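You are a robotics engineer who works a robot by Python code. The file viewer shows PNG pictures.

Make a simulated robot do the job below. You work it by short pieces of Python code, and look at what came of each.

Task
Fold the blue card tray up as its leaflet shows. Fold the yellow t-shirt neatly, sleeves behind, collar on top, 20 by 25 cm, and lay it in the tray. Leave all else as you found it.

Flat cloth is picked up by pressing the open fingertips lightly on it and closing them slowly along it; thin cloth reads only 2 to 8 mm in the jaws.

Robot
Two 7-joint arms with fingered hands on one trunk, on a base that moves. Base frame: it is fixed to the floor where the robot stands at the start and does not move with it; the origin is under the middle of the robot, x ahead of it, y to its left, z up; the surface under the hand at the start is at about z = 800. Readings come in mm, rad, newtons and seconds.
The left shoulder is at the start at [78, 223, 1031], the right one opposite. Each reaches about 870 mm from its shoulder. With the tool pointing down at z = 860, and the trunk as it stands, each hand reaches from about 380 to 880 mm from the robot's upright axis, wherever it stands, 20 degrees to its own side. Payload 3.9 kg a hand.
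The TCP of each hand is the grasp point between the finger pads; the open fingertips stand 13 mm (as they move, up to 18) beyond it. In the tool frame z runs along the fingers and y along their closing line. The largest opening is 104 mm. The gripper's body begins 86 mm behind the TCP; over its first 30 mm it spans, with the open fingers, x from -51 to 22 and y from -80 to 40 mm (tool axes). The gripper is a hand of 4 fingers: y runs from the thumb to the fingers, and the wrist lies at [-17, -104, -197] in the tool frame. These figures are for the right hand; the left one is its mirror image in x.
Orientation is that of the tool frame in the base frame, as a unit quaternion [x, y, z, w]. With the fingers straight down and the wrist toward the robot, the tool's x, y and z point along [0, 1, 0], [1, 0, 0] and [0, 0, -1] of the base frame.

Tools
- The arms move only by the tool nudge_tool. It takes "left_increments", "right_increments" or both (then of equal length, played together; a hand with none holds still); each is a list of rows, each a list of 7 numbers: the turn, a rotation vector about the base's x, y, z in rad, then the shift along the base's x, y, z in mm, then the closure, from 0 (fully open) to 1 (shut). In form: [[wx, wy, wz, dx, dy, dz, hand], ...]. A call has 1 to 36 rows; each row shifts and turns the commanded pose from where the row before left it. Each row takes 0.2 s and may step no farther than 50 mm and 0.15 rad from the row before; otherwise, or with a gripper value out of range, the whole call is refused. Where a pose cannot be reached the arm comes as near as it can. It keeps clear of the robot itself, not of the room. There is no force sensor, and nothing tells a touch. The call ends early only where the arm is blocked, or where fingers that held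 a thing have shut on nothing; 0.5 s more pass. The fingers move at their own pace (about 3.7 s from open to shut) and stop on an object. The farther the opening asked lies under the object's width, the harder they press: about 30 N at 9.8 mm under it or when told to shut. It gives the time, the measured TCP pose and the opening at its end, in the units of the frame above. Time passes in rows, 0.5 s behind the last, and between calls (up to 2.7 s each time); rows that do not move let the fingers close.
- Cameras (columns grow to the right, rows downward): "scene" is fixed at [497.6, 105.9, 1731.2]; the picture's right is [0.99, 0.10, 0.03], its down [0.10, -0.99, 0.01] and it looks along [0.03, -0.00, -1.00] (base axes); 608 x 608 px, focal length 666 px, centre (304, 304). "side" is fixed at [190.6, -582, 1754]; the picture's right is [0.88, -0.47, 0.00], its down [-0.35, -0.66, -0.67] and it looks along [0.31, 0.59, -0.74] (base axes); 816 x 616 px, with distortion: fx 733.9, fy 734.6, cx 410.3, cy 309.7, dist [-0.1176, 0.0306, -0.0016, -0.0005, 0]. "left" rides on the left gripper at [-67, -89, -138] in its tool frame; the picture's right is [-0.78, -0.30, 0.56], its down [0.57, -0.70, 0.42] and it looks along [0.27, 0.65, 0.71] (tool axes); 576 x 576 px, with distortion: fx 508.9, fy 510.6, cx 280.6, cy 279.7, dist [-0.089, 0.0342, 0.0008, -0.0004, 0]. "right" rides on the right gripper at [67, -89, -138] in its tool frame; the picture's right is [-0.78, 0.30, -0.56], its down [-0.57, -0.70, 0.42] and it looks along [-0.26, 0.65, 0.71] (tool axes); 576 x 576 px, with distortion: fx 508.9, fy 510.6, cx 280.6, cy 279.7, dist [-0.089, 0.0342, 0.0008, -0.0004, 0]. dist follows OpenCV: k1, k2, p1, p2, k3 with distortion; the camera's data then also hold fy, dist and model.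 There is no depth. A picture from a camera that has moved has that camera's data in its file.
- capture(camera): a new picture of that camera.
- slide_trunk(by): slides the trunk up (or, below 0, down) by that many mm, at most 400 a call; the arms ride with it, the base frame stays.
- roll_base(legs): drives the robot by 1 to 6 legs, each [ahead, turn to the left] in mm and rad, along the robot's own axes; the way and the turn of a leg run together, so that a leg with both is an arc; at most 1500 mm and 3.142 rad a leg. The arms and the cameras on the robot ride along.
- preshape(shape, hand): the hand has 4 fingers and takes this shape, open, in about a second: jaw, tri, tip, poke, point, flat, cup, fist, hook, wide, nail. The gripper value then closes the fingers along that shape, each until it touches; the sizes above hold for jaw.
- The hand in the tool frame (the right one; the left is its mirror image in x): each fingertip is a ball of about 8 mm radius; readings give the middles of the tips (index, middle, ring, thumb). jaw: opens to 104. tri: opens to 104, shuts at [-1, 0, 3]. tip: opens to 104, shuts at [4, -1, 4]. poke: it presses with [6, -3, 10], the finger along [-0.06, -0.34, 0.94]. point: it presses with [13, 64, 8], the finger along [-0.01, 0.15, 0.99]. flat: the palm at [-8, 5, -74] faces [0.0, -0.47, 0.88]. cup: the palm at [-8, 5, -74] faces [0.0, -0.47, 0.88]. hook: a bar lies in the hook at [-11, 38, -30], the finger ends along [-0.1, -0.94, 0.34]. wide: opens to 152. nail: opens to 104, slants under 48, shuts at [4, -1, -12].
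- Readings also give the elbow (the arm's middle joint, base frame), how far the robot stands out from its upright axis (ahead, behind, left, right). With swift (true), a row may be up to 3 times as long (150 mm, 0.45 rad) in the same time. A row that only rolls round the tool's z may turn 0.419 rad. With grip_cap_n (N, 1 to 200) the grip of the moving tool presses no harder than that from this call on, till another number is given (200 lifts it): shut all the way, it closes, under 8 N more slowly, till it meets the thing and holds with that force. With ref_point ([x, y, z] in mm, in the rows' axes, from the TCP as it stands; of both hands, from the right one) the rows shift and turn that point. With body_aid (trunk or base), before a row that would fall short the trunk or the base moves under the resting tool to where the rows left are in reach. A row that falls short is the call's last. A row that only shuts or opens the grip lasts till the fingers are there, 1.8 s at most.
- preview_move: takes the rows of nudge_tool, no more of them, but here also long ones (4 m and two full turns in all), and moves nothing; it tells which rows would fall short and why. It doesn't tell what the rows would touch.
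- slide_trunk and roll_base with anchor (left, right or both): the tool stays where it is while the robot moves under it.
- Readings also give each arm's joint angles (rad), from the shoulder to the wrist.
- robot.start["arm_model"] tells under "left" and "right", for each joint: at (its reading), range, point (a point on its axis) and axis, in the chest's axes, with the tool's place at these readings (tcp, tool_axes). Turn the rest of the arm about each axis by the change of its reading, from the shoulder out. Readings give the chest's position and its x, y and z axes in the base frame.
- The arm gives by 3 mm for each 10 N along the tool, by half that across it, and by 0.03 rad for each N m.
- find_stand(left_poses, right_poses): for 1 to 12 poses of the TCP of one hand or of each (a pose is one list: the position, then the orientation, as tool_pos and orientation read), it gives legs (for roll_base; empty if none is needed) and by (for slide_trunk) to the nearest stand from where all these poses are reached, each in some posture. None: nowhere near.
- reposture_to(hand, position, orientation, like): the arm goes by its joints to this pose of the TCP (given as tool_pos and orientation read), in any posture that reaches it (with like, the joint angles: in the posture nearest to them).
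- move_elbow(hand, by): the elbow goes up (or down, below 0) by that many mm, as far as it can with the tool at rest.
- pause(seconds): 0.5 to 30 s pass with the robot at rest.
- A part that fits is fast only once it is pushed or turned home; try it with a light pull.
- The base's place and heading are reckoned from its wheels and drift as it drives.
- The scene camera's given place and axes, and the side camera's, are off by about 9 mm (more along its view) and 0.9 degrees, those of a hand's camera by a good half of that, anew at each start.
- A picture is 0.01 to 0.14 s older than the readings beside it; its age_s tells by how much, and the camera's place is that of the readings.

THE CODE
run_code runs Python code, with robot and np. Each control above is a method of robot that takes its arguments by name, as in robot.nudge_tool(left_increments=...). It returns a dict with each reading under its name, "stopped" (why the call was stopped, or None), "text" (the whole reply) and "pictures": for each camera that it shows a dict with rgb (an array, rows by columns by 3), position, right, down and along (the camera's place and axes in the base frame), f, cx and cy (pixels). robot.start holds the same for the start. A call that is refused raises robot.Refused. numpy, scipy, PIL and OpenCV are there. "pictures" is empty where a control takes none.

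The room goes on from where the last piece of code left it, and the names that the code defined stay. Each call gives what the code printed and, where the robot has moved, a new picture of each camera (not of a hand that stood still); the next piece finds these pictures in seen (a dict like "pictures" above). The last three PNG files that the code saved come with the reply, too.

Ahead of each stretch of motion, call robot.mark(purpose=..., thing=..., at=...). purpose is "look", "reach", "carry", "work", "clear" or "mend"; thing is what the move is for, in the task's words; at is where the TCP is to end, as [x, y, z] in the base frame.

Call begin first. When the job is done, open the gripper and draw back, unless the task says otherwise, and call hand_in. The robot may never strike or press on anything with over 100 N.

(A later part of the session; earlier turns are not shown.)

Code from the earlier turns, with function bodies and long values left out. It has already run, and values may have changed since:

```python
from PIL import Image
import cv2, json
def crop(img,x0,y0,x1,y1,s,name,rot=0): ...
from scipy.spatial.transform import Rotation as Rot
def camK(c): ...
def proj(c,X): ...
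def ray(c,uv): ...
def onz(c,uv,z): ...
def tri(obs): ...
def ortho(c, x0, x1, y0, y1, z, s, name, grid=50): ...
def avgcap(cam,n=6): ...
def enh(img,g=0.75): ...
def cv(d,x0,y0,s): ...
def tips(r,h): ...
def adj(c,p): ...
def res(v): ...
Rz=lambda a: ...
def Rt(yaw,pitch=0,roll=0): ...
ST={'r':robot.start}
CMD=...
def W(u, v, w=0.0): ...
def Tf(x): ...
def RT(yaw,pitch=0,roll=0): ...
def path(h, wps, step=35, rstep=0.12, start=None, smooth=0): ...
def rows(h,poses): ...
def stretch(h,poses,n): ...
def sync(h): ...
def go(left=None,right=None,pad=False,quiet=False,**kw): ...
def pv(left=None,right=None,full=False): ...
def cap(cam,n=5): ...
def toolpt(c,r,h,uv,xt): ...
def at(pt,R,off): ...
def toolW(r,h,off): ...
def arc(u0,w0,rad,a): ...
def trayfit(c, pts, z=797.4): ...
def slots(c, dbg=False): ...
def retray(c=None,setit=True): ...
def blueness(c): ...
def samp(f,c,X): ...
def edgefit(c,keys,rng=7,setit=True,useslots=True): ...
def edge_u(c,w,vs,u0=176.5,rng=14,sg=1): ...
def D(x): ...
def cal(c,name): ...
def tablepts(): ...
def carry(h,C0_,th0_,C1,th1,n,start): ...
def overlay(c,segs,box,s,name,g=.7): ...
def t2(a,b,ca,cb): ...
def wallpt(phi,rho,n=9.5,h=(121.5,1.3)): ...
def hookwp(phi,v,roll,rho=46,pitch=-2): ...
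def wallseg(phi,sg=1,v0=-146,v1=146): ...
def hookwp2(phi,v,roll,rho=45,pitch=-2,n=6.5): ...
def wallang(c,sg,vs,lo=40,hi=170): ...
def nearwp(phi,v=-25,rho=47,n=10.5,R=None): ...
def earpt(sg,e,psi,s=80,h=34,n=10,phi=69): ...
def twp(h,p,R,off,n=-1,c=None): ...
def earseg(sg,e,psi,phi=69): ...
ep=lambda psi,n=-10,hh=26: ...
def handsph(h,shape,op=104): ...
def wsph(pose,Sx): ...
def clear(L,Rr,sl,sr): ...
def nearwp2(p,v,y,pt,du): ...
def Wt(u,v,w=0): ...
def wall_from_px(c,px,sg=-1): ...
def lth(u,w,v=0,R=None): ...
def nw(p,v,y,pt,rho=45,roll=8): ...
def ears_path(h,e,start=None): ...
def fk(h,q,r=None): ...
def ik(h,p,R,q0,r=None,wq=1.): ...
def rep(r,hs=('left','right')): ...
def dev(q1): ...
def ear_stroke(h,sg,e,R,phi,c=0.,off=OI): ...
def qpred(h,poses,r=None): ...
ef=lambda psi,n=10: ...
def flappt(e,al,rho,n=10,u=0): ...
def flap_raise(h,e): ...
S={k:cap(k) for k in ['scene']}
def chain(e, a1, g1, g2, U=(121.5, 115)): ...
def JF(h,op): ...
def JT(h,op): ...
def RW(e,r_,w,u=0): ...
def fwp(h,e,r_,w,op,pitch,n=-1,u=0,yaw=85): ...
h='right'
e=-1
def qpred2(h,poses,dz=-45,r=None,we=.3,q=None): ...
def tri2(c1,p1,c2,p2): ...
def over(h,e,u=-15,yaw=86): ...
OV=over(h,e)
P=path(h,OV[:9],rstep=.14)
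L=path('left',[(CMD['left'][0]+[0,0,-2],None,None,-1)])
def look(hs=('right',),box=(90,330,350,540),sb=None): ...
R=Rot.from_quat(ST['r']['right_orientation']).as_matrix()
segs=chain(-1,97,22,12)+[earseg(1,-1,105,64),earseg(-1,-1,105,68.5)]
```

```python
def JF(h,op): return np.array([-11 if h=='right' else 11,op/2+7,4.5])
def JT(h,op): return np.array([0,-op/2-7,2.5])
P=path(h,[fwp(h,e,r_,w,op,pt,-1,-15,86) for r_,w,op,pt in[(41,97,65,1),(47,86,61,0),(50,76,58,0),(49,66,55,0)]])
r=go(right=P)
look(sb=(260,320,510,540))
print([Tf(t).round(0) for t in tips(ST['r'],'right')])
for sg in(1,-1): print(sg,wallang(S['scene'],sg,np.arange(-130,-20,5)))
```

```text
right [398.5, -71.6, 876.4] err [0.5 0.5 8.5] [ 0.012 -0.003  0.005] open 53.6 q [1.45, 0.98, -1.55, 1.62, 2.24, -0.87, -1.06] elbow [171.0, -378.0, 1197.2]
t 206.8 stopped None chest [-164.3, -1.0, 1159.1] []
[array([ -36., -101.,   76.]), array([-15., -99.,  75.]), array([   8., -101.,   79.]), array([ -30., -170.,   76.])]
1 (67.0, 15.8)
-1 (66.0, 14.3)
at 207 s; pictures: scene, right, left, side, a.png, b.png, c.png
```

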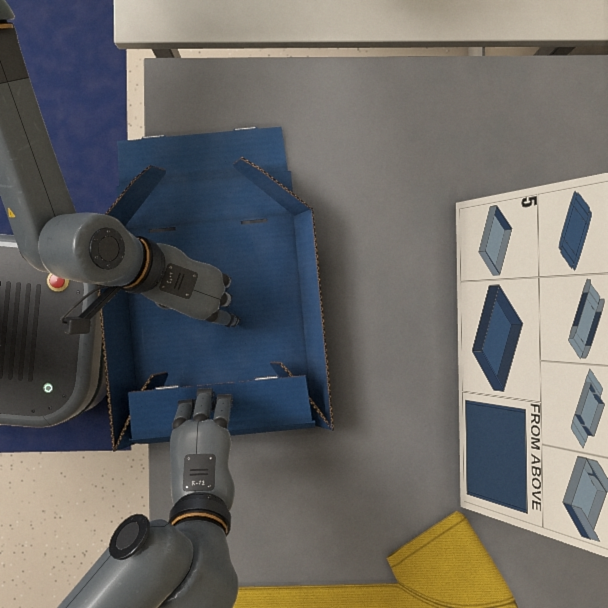

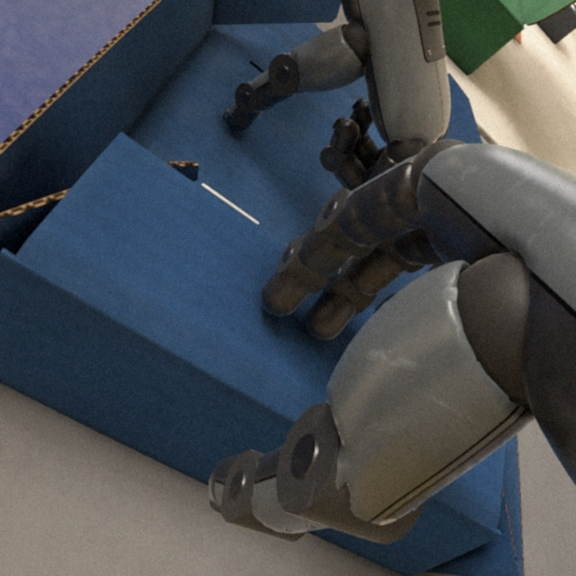

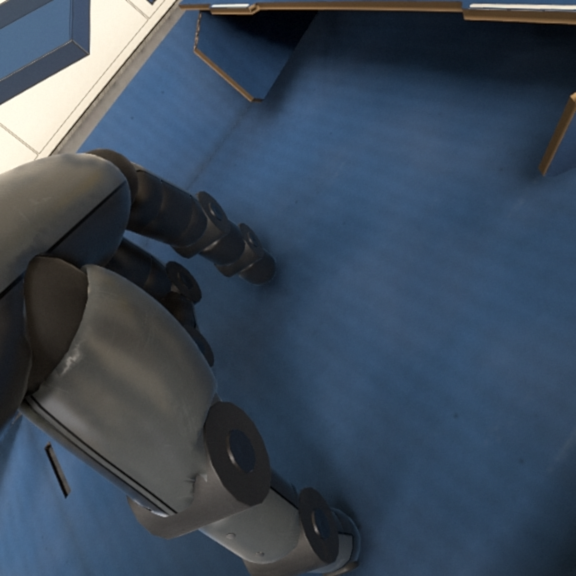

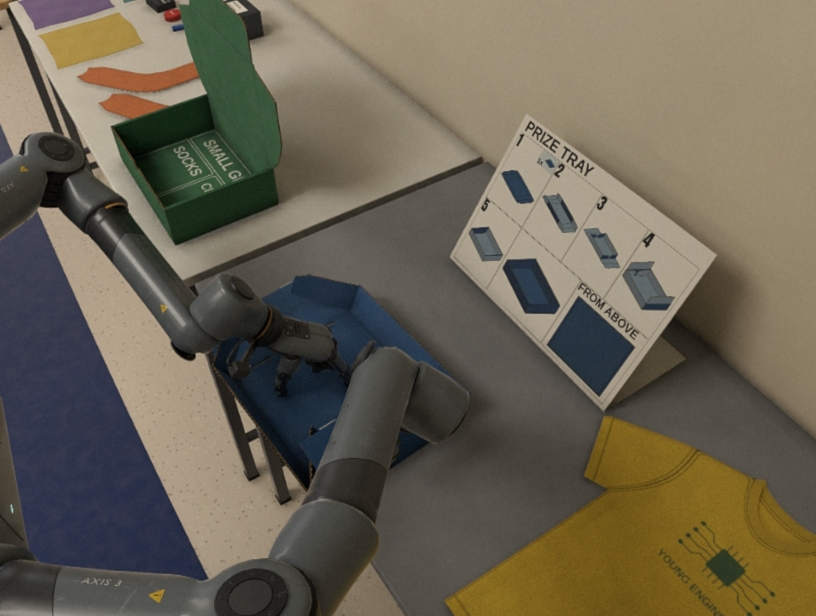

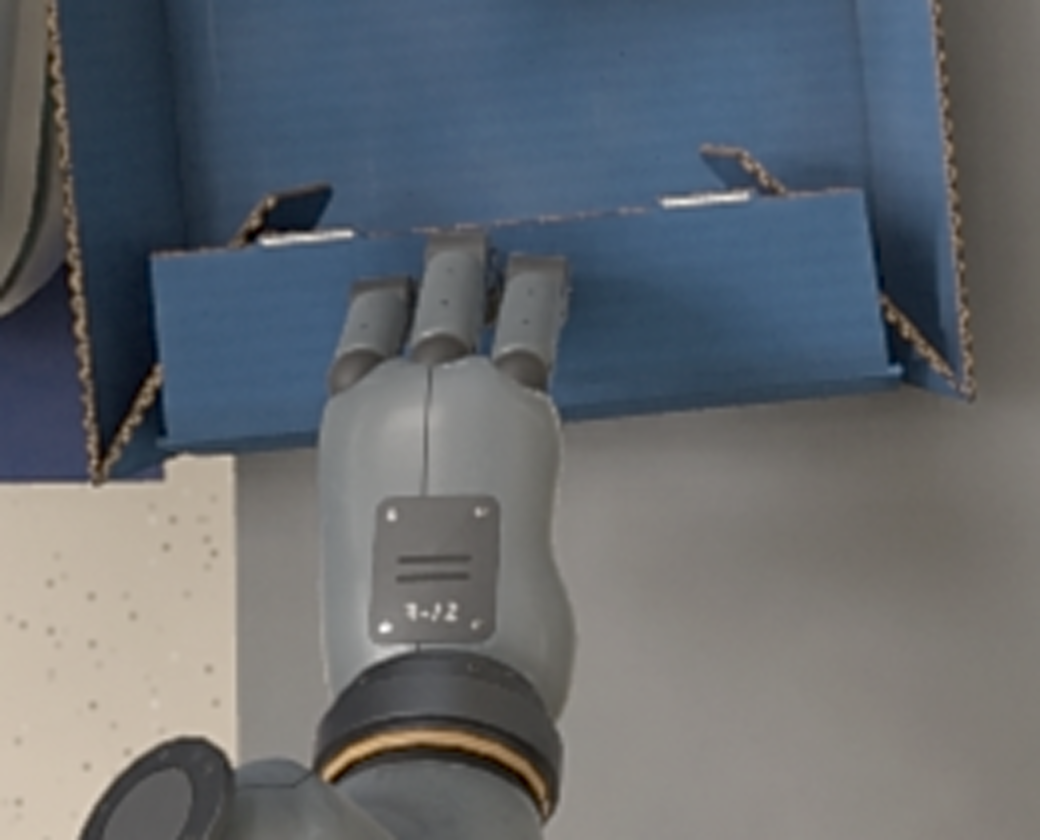

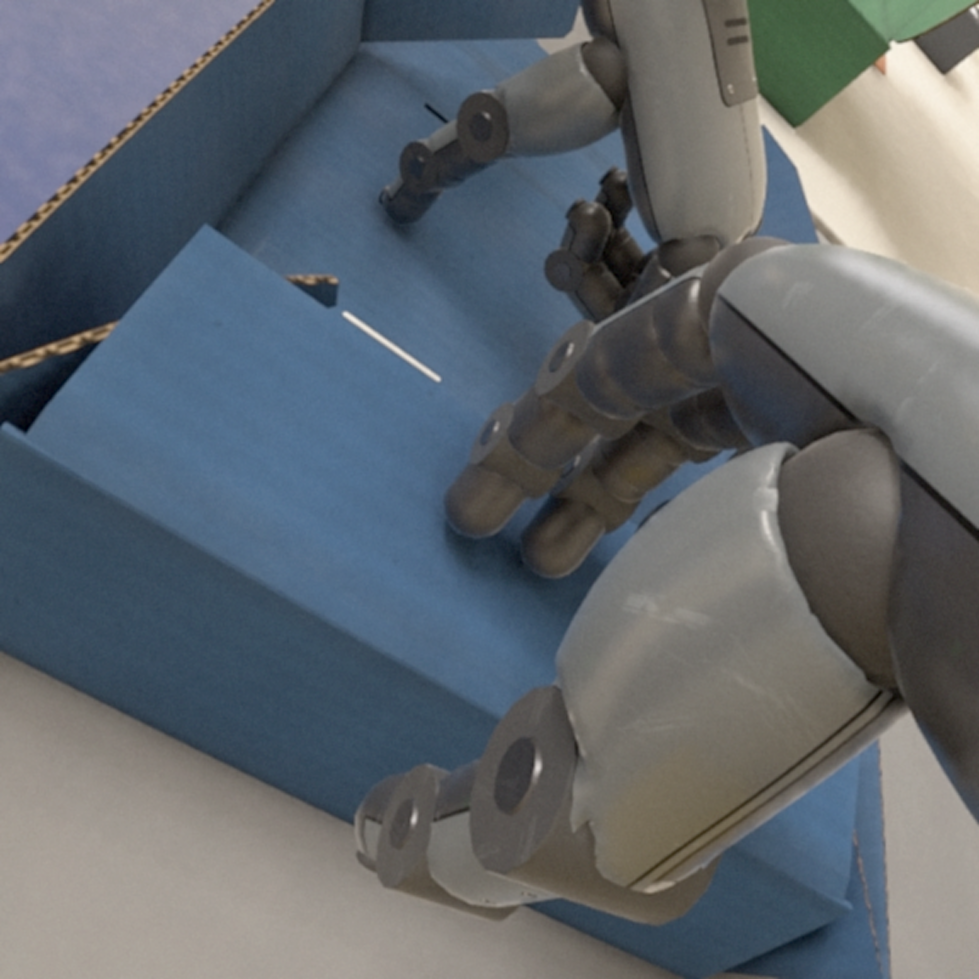

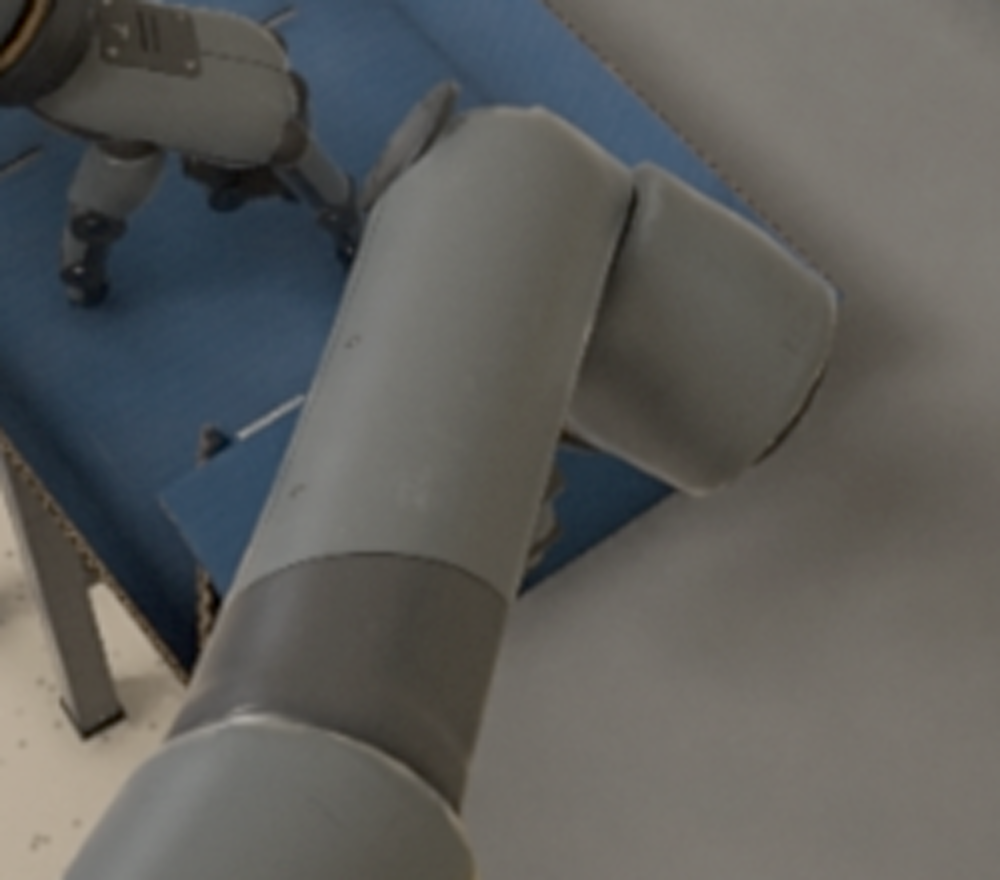

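```python
P=path(h,[fwp(h,e,32,65,55,0,-4,-15,86)])
robot.mark(purpose='mend',thing='blue card tray: right end wall',at=[float(x) for x in P[-1][0]])
r=go(right=P)
look(('right','left'))
Image.fromarray(cv2.resize(enh(S['left']['rgb'],.7)[:260],None,fx=2,fy=2,interpolation=cv2.INTER_CUBIC)).save('c.png')
print([Tf(t).round(0) for t in tips(ST['r'],'right')])
for sg in(1,-1): print(sg,wallang(S['scene'],sg,np.arange(-130,-20,5)))
```

```text
right [400.9, -84.9, 873.4] err [0.  4.  6.5] [0.022 0.003 0.003] open 59.6 q [1.43, 1.0, -1.53, 1.61, 2.26, -0.89, -1.1] elbow [167.0, -384.9, 1191.9]
t 208.5 stopped None chest [-163.5, -0.2, 1159.0] []
[array([ -36., -103.,   74.]), array([ -15., -112.,   72.]), array([   8., -115.,   76.]), array([ -31., -184.,   73.])]
1 (67.0, 15.2)
-1 (66.0, 14.5)
at 209 s; pictures: scene, right, side, a.png, b.png, c.png
```

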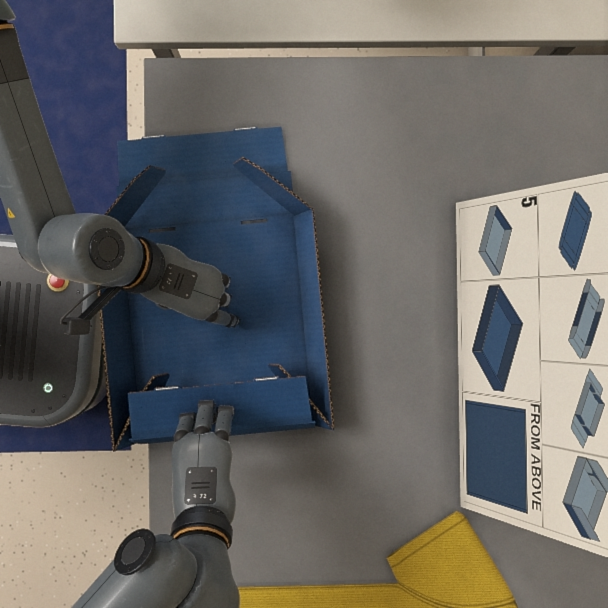

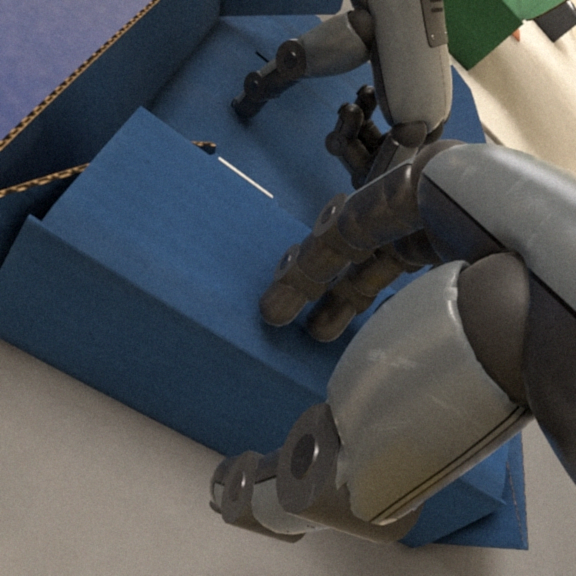

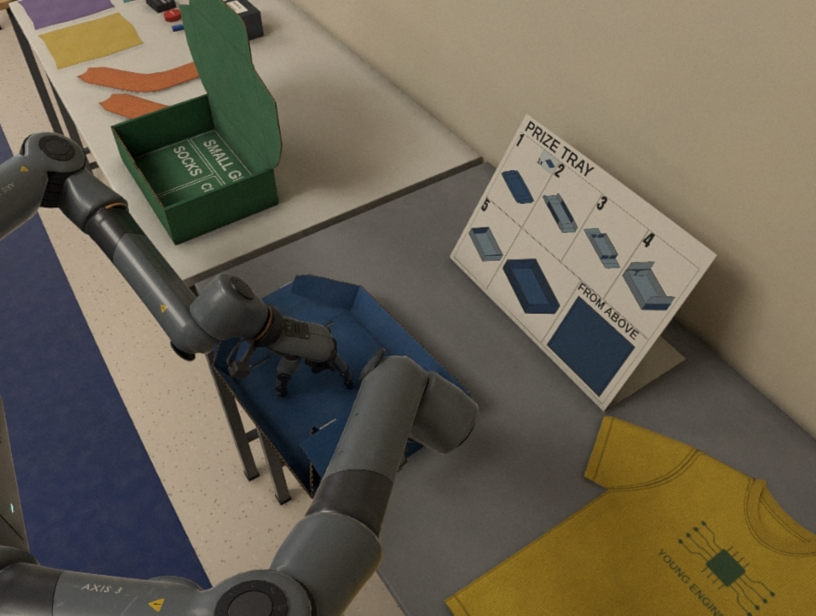

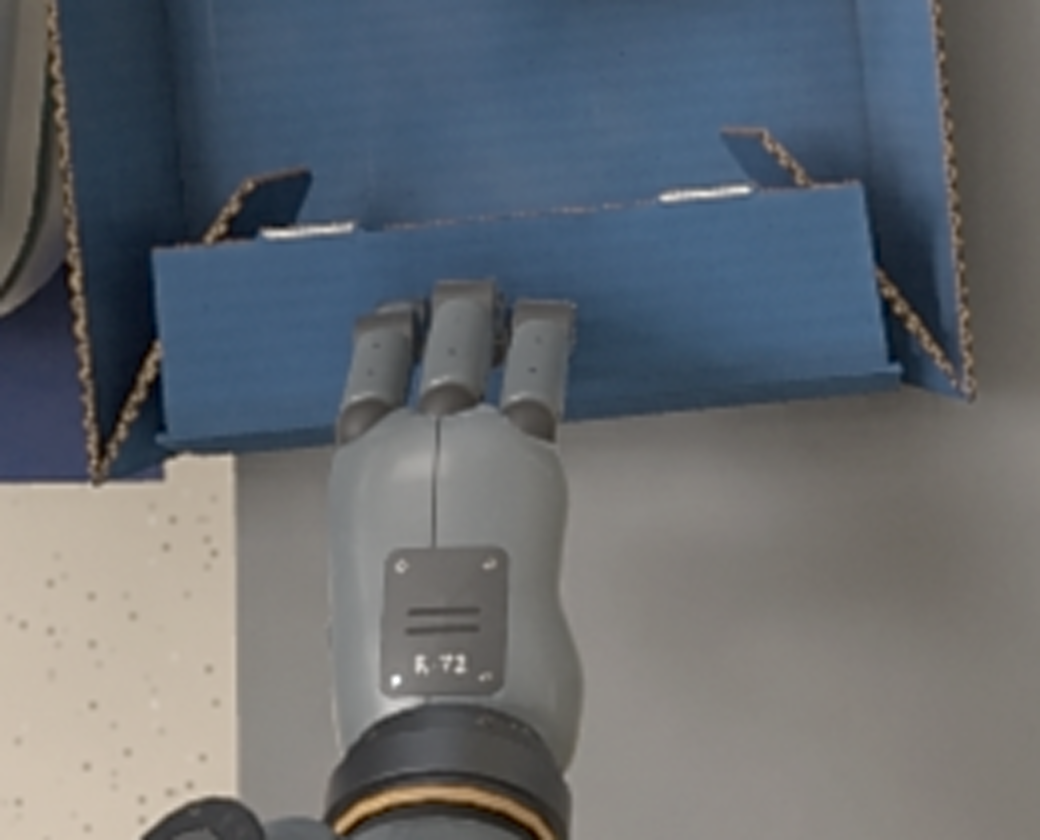

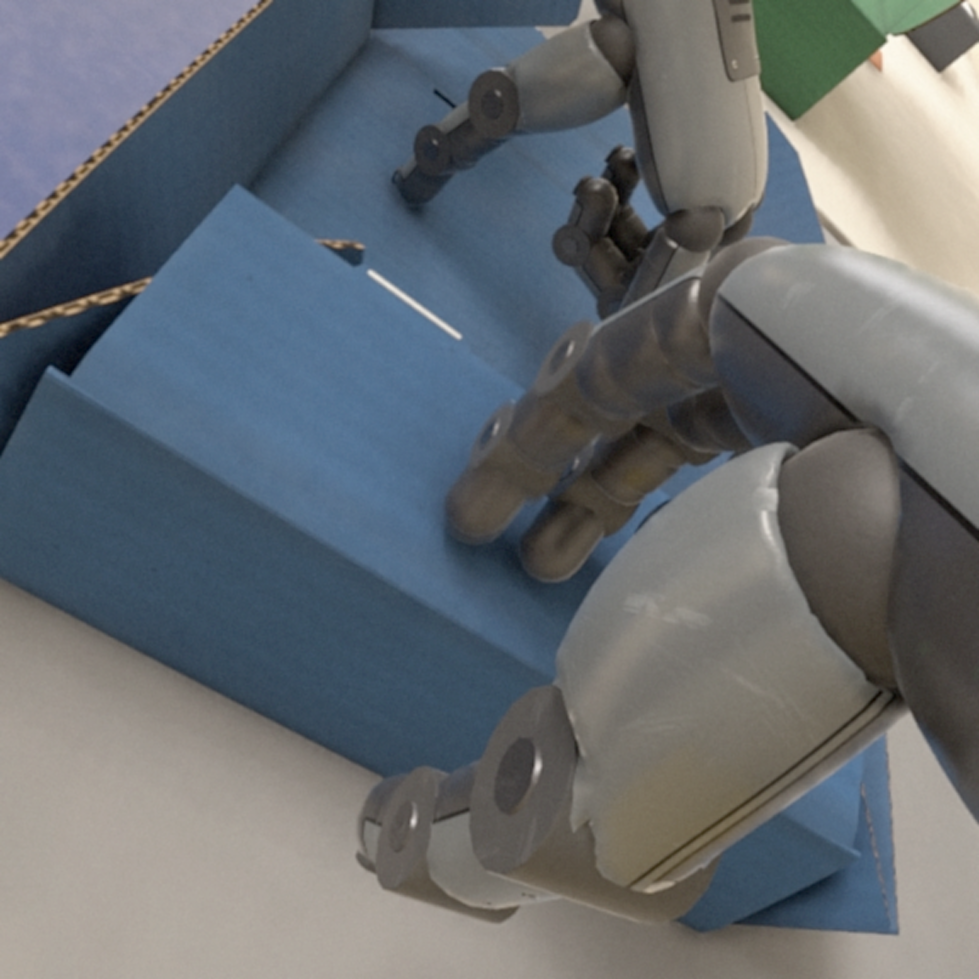

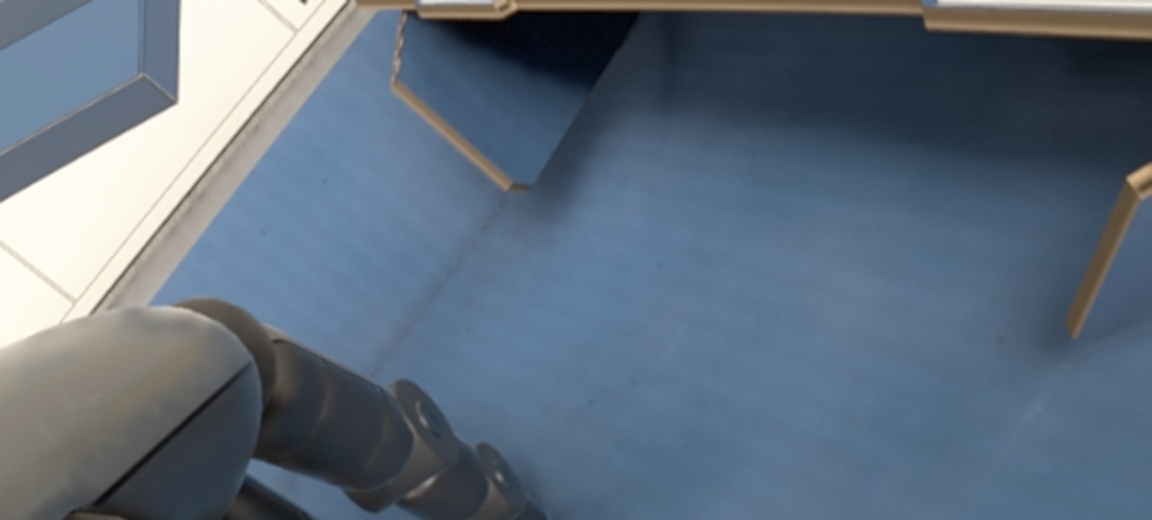

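```python
for a,b in[((90+152/4,330+249/4),(236/1.7,185/1.7)),((90+308/4,330+231/4),(415/1.7,303/1.7)),((90+159/4,330+435/4),(52/1.7,368/1.7)),((90+901/4,330+366/4),(859/1.7,853/1.7)),((90+308/4,330+171/4),(363/1.7,246/1.7))]:
    X,g=tri([(S['scene'],a),(S['right'],b)]);q=Tf(X);print(q.round(1),g,'r',round(q[1]+149.5,1))
edgefit(S['scene'],['L'],setit=False)
segs=chain(-1,106,50,16)+[earseg(1,-1,148,67),earseg(-1,-1,148,66)]
overlay(S['scene'],segs,(100,350,350,470),5,'a.png')
overlay(S['right'],segs,(0,60,576,576),2,'b.png')
print([Tf(t).round(1) for t in tips(ST['r'],'right')])
```

```text
[-115.1  -69.    70. ] [1.2, 1.2] r 80.5
[-65.3 -67.7  70.7] [1.4, 1.4] r 81.8
[-121.8 -130.2   58.3] [1.6, 1.6] r 19.3
[ 120.  -131.    55.3] [1.0, 1.0] r 18.5
[-74.1 -48.3  57.3] [9.4, 9.4] r 101.2
tray [403.1  65.3 797.4] 10.08 d [0.4 0.3] 0.15 {np.str_('s'): (20, 0.6), np.str_('L'): (27, -0.2)}
[array([ -35.6, -103.2,   73.8]), array([ -15.2, -112. ,   72.4]), array([   7.9, -114.7,   75.7]), array([ -30.6, -184.5,   72.8])]
at 209 s; pictures: a.png, b.png
```

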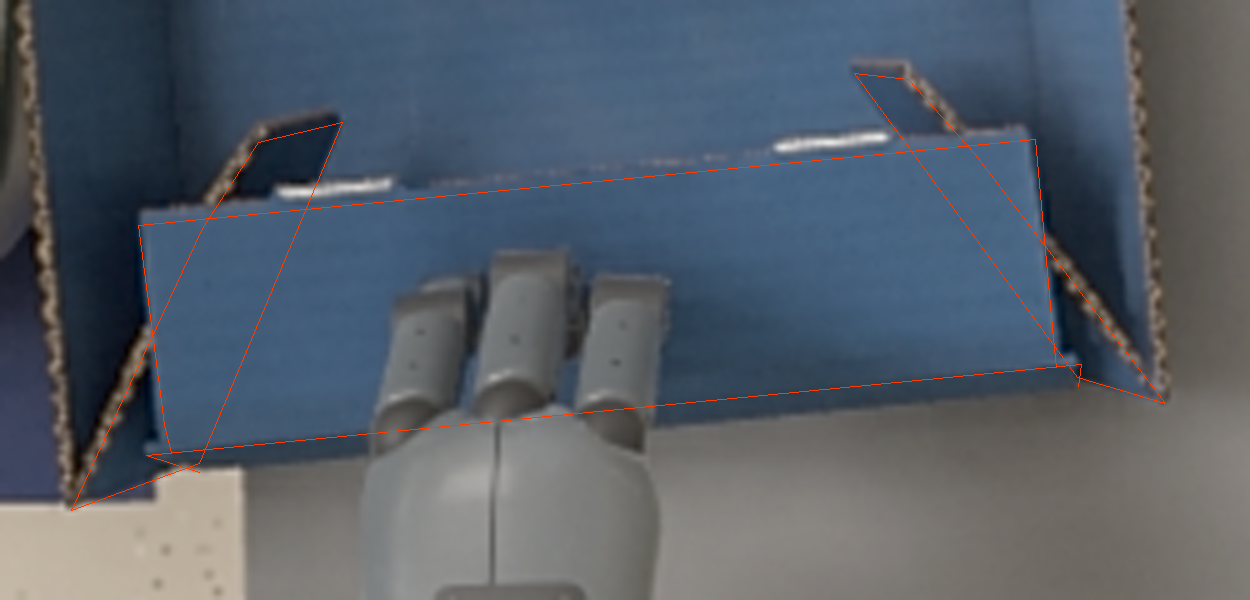

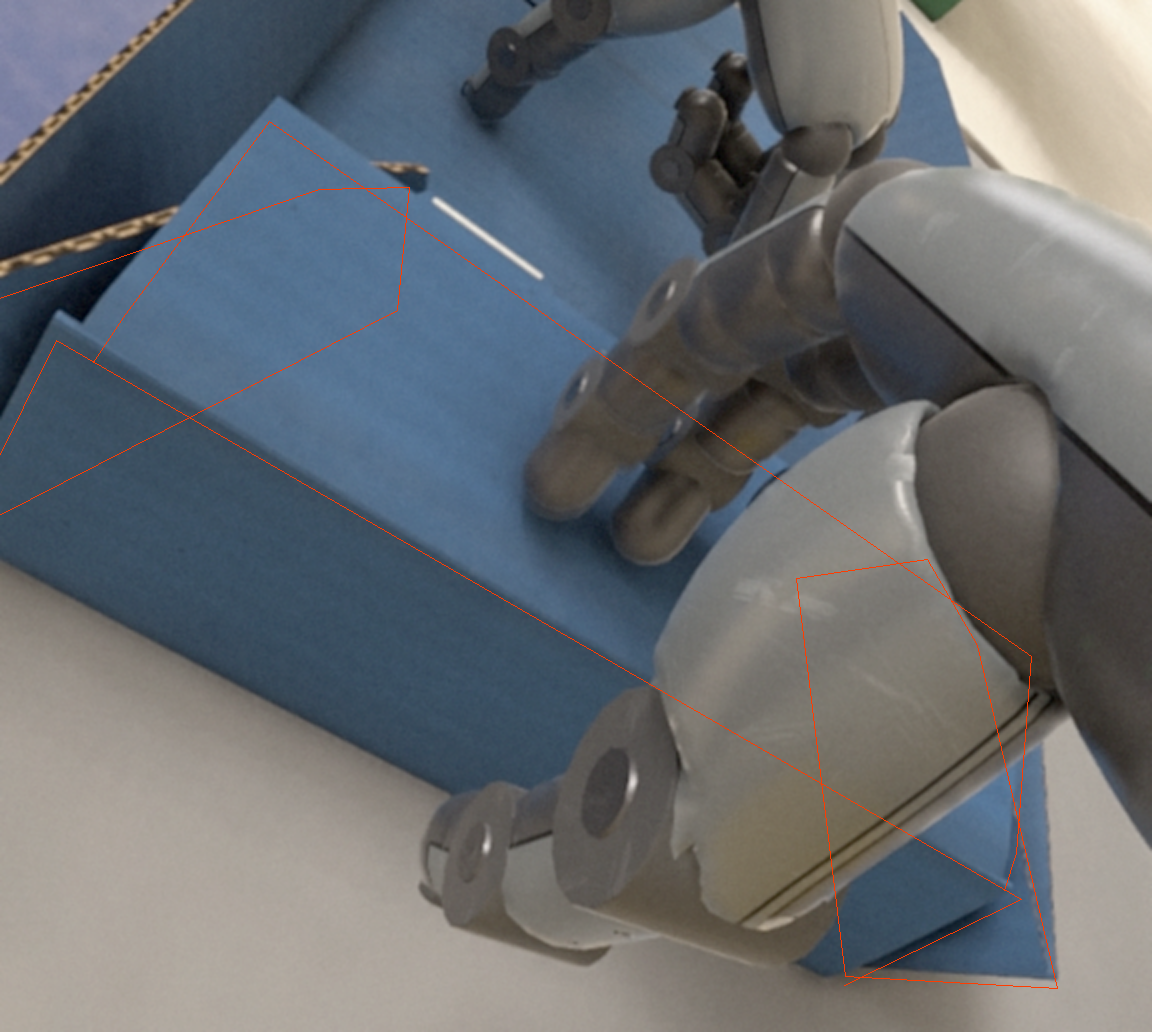

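```python
def JTIPS(h,op):
    s=1 if h=='right' else -1;y=op/2+7
    return np.array([[9*s,y,5.4],[-10.6*s,y+.5,4],[-33*s,y+2.8,.2],[0,-y,2.5]])
def kwp(h,e,k,r_,w,u,op,yaw,pitch,roll,n=-1):
    R=RT(-e*yaw,pitch,-e*roll);return (at(RW(e,r_,w,u),R,JTIPS(h,op)[k]),R,1-op/104,n)
def show(h,e,P):
    for p in P:
        T=np.array([Tf(p[0]+p[1]@t) for t in JTIPS(h,104*(1-p[2]))]);T[:,1]=149.5-e*T[:,1];print(T.round(0).astype(int).tolist())
A=[kwp(h,e,2,43,74,8,55,79,1,-1),kwp(h,e,2,52,76,9,55,72,2.5,-2),kwp(h,e,2,61,78,10,55,65,4,-3),kwp(h,e,2,69,77.5,11,55,58,5,-4),kwp(h,e,2,75,73,12,55,52,6,-5)]
P=path(h,A,rstep=.14);show(h,e,P)
print(clear([CMD['left']],P,'nail','jaw'));o=qpred(h,P)
```

```text
[[-34, 48, 68], [-14, 45, 70], [8, 43, 74], [-38, -21, 72]]
[[-32, 62, 69], [-13, 57, 72], [9, 52, 76], [-45, -6, 76]]
[[-29, 76, 71], [-11, 68, 73], [10, 61, 78], [-50, 10, 79]]
[[-26, 88, 70], [-9, 78, 72], [11, 69, 78], [-55, 25, 79]]
[[-23, 98, 65], [-7, 86, 68], [12, 75, 73], [-58, 38, 75]]
[102, 88, 73, 59, 48]
right qmin [1.5, 0.95, -1.92, 1.73, 1.27, -0.73, -0.87, 0.01] 
     qmax [1.72, 1.02, -1.63, 1.98, 2.15, -0.45, 0.44, 0.01]
at 209 s; pictures: none, as the robot has not moved
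```

```python
robot.mark(purpose='mend',thing='blue card tray: right inner wall',at=[float(x) for x in P[-1][0]])
r=go(right=P)
look(('right','left'))
Image.fromarray(cv2.resize(enh(S['left']['rgb'],.7)[:260],None,fx=2,fy=2,interpolation=cv2.INTER_CUBIC)).save('c.png')
def tr_(h,e):
    T=np.array([Tf(t) for t in tips(ST['r'],h)]);T[:,1]=149.5-e*T[:,1];print(T.round(1).tolist())
tr_(h,e)
```

```text
right [383.8, -25.3, 877.2] err [ 3.  -1.4  5.6] [ 0.003 -0.014  0.003] open 53.6 q [1.88, 0.89, -2.13, 1.98, 1.26, -0.34, 0.56] elbow [174.9, -332.0, 1286.2]
t 210.5 stopped None chest [-163.3, -1.3, 1160.5] []
[[-19.7, 97.9, 71.9], [-8.2, 78.8, 76.1], [13.4, 71.1, 78.7], [-56.2, 35.6, 80.6]]
at 211 s; pictures: scene, right, side, a.png, b.png, c.png
```

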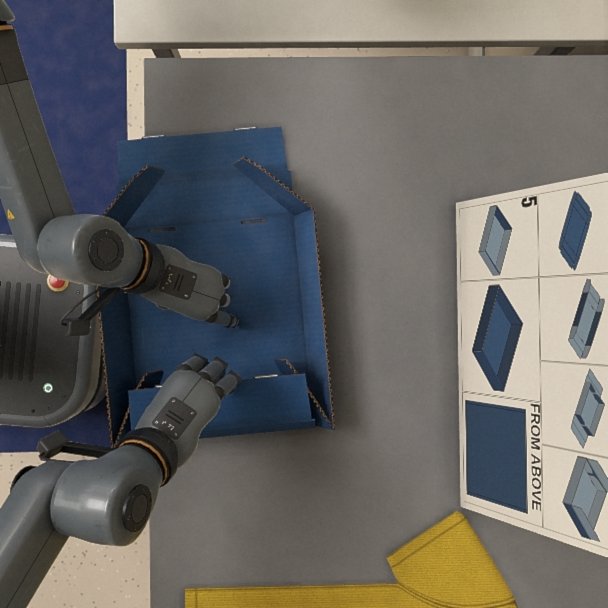

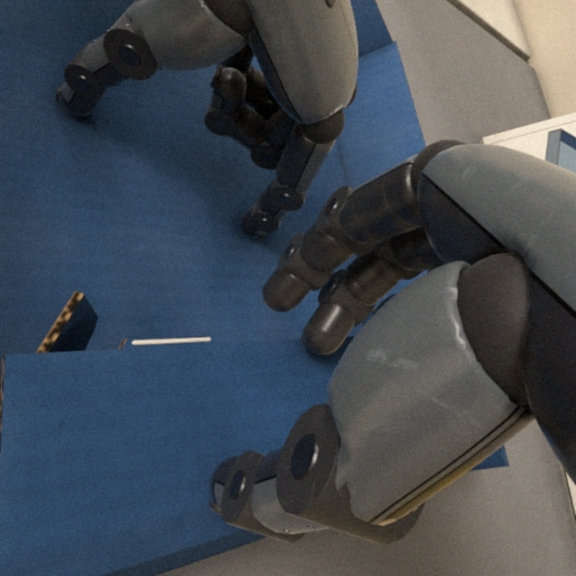

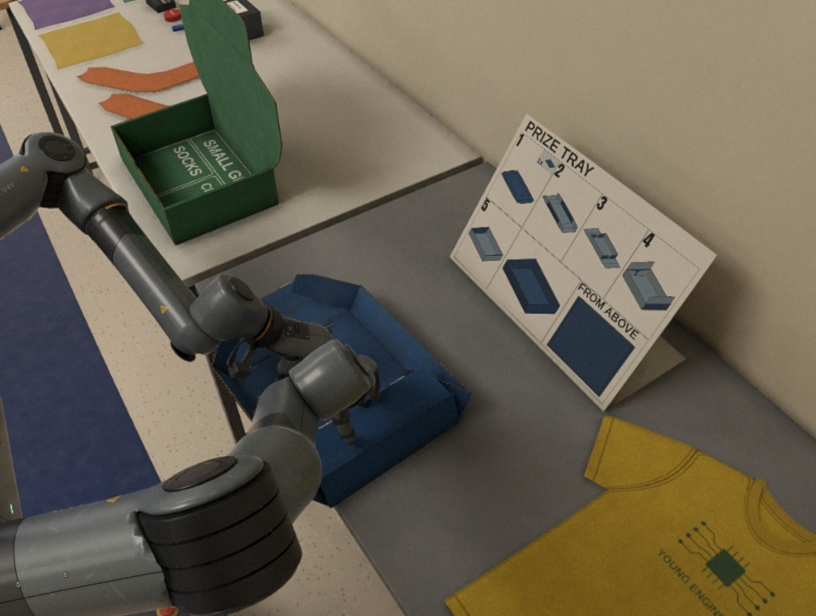

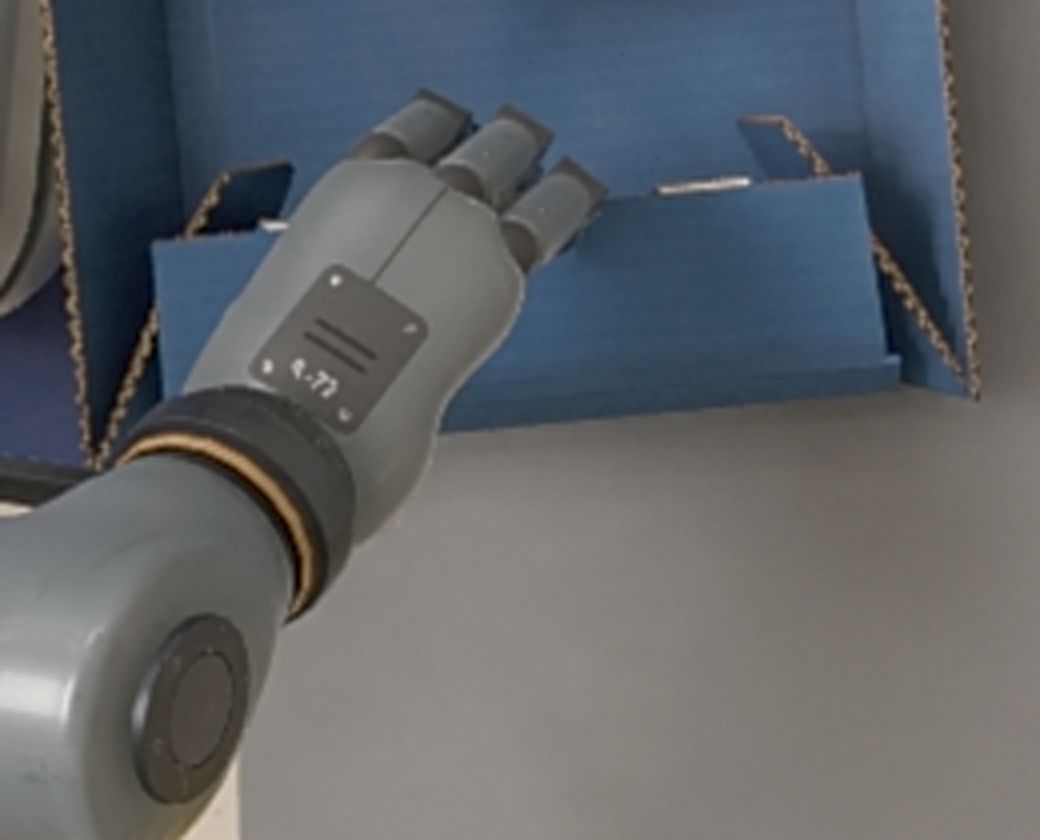

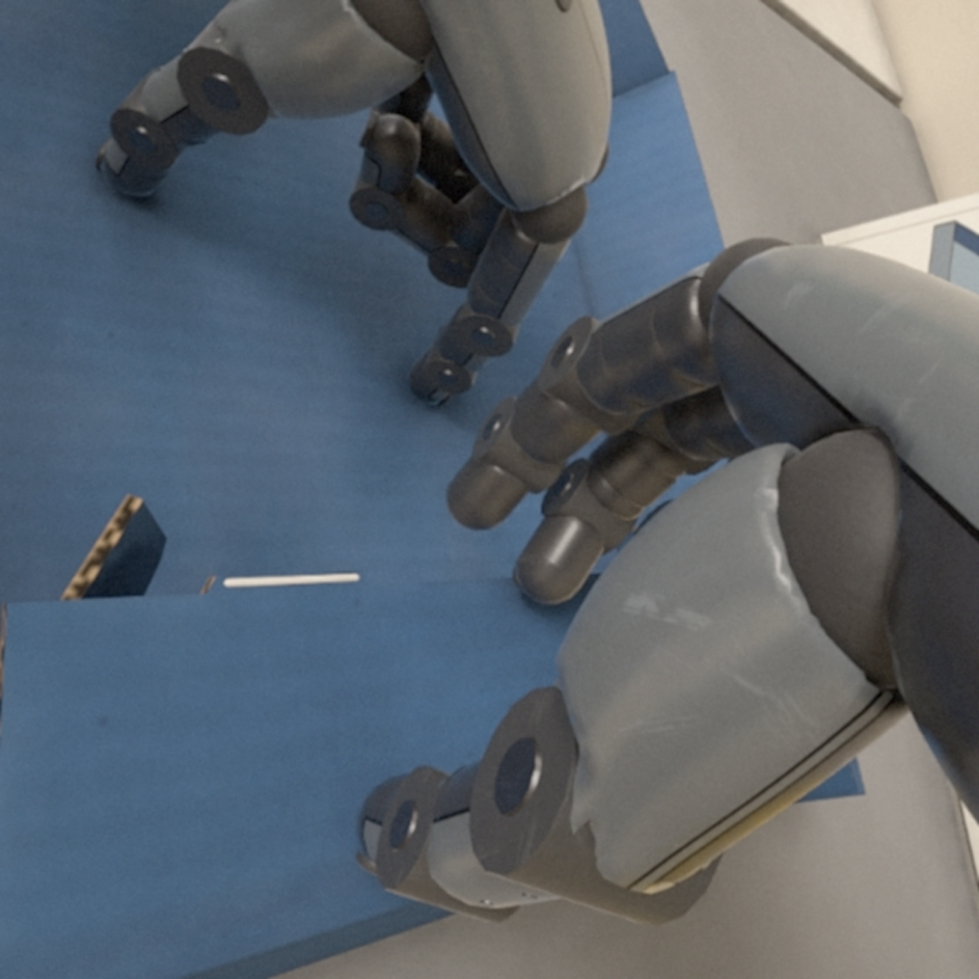

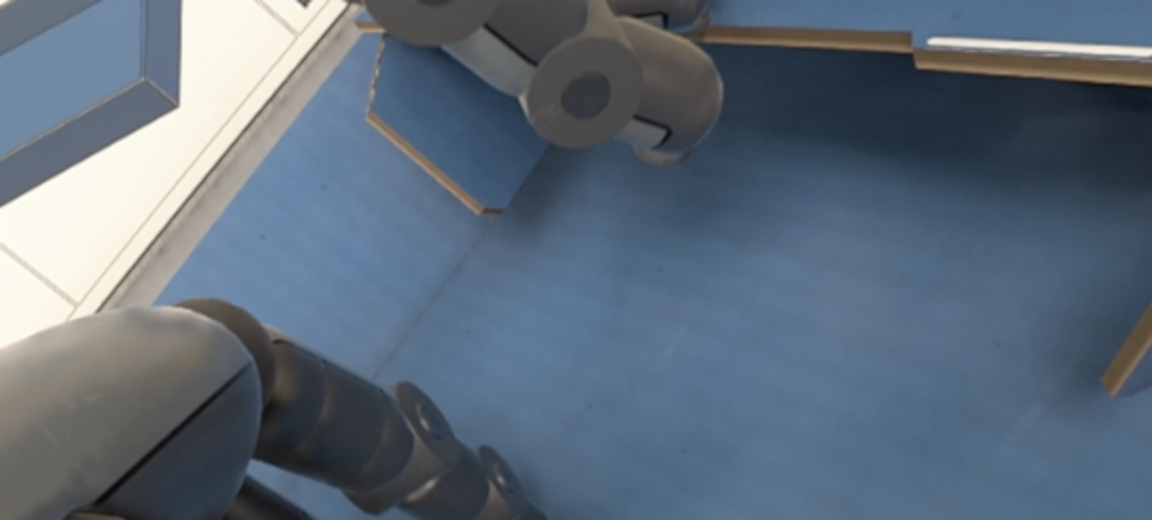

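```python
A=[kwp(h,e,1,80,67,-7,55,53,6,-9),kwp(h,e,1,72,66,-7,55,53,6,-10),kwp(h,e,1,64,65,-7,55,53,6,-10),kwp(h,e,1,56,64,-7,55,53,6,-10),kwp(h,e,1,49,63.5,-7,55,53,6,-10)]
P=path(h,A,rstep=.14);show(h,e,P);o=qpred(h,P)
robot.mark(purpose='mend',thing='blue card tray: right end wall',at=[float(x) for x in P[-1][0]])
r=go(right=P)
look(('right','left'),sb=(260,320,510,540))
tr_(h,e)
for sg in(1,-1): print(sg,wallang(S['scene'],sg,np.arange(-100,20,5)))
```

```text
[[-23, 91, 63], [-7, 80, 67], [12, 69, 74], [-57, 31, 74]]
[[-23, 83, 61], [-7, 72, 66], [12, 62, 73], [-57, 23, 73]]
[[-23, 75, 60], [-7, 64, 65], [12, 54, 72], [-57, 15, 72]]
[[-23, 67, 59], [-7, 56, 64], [12, 46, 71], [-57, 7, 71]]
[[-23, 60, 59], [-7, 49, 64], [12, 39, 71], [-57, 0, 70]]
right qmin [1.82, 0.91, -2.15, 2.0, 1.06, -0.39, 0.58, 0.0] 
     qmax [1.83, 0.97, -2.11, 2.02, 1.1, -0.35, 0.63, 0.01]
right [389.6, -58.3, 871.7] err [2.  2.7 5.1] [ 0.004 -0.018  0.009] open 56.9 q [1.82, 0.98, -2.14, 2.03, 1.05, -0.35, 0.59] elbow [164.1, -360.0, 1276.1]
t 212.5 stopped None chest [-163.2, -0.3, 1160.4] []
[[-20.6, 64.5, 64.7], [-2.8, 53.7, 69.7], [9.9, 37.2, 77.0], [-56.0, -0.1, 74.2]]
1 (65.5, 16.9)
-1 (69.5, 14.4)
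at 213 s; pictures: scene, right, side, a.png, b.png, c.png
```

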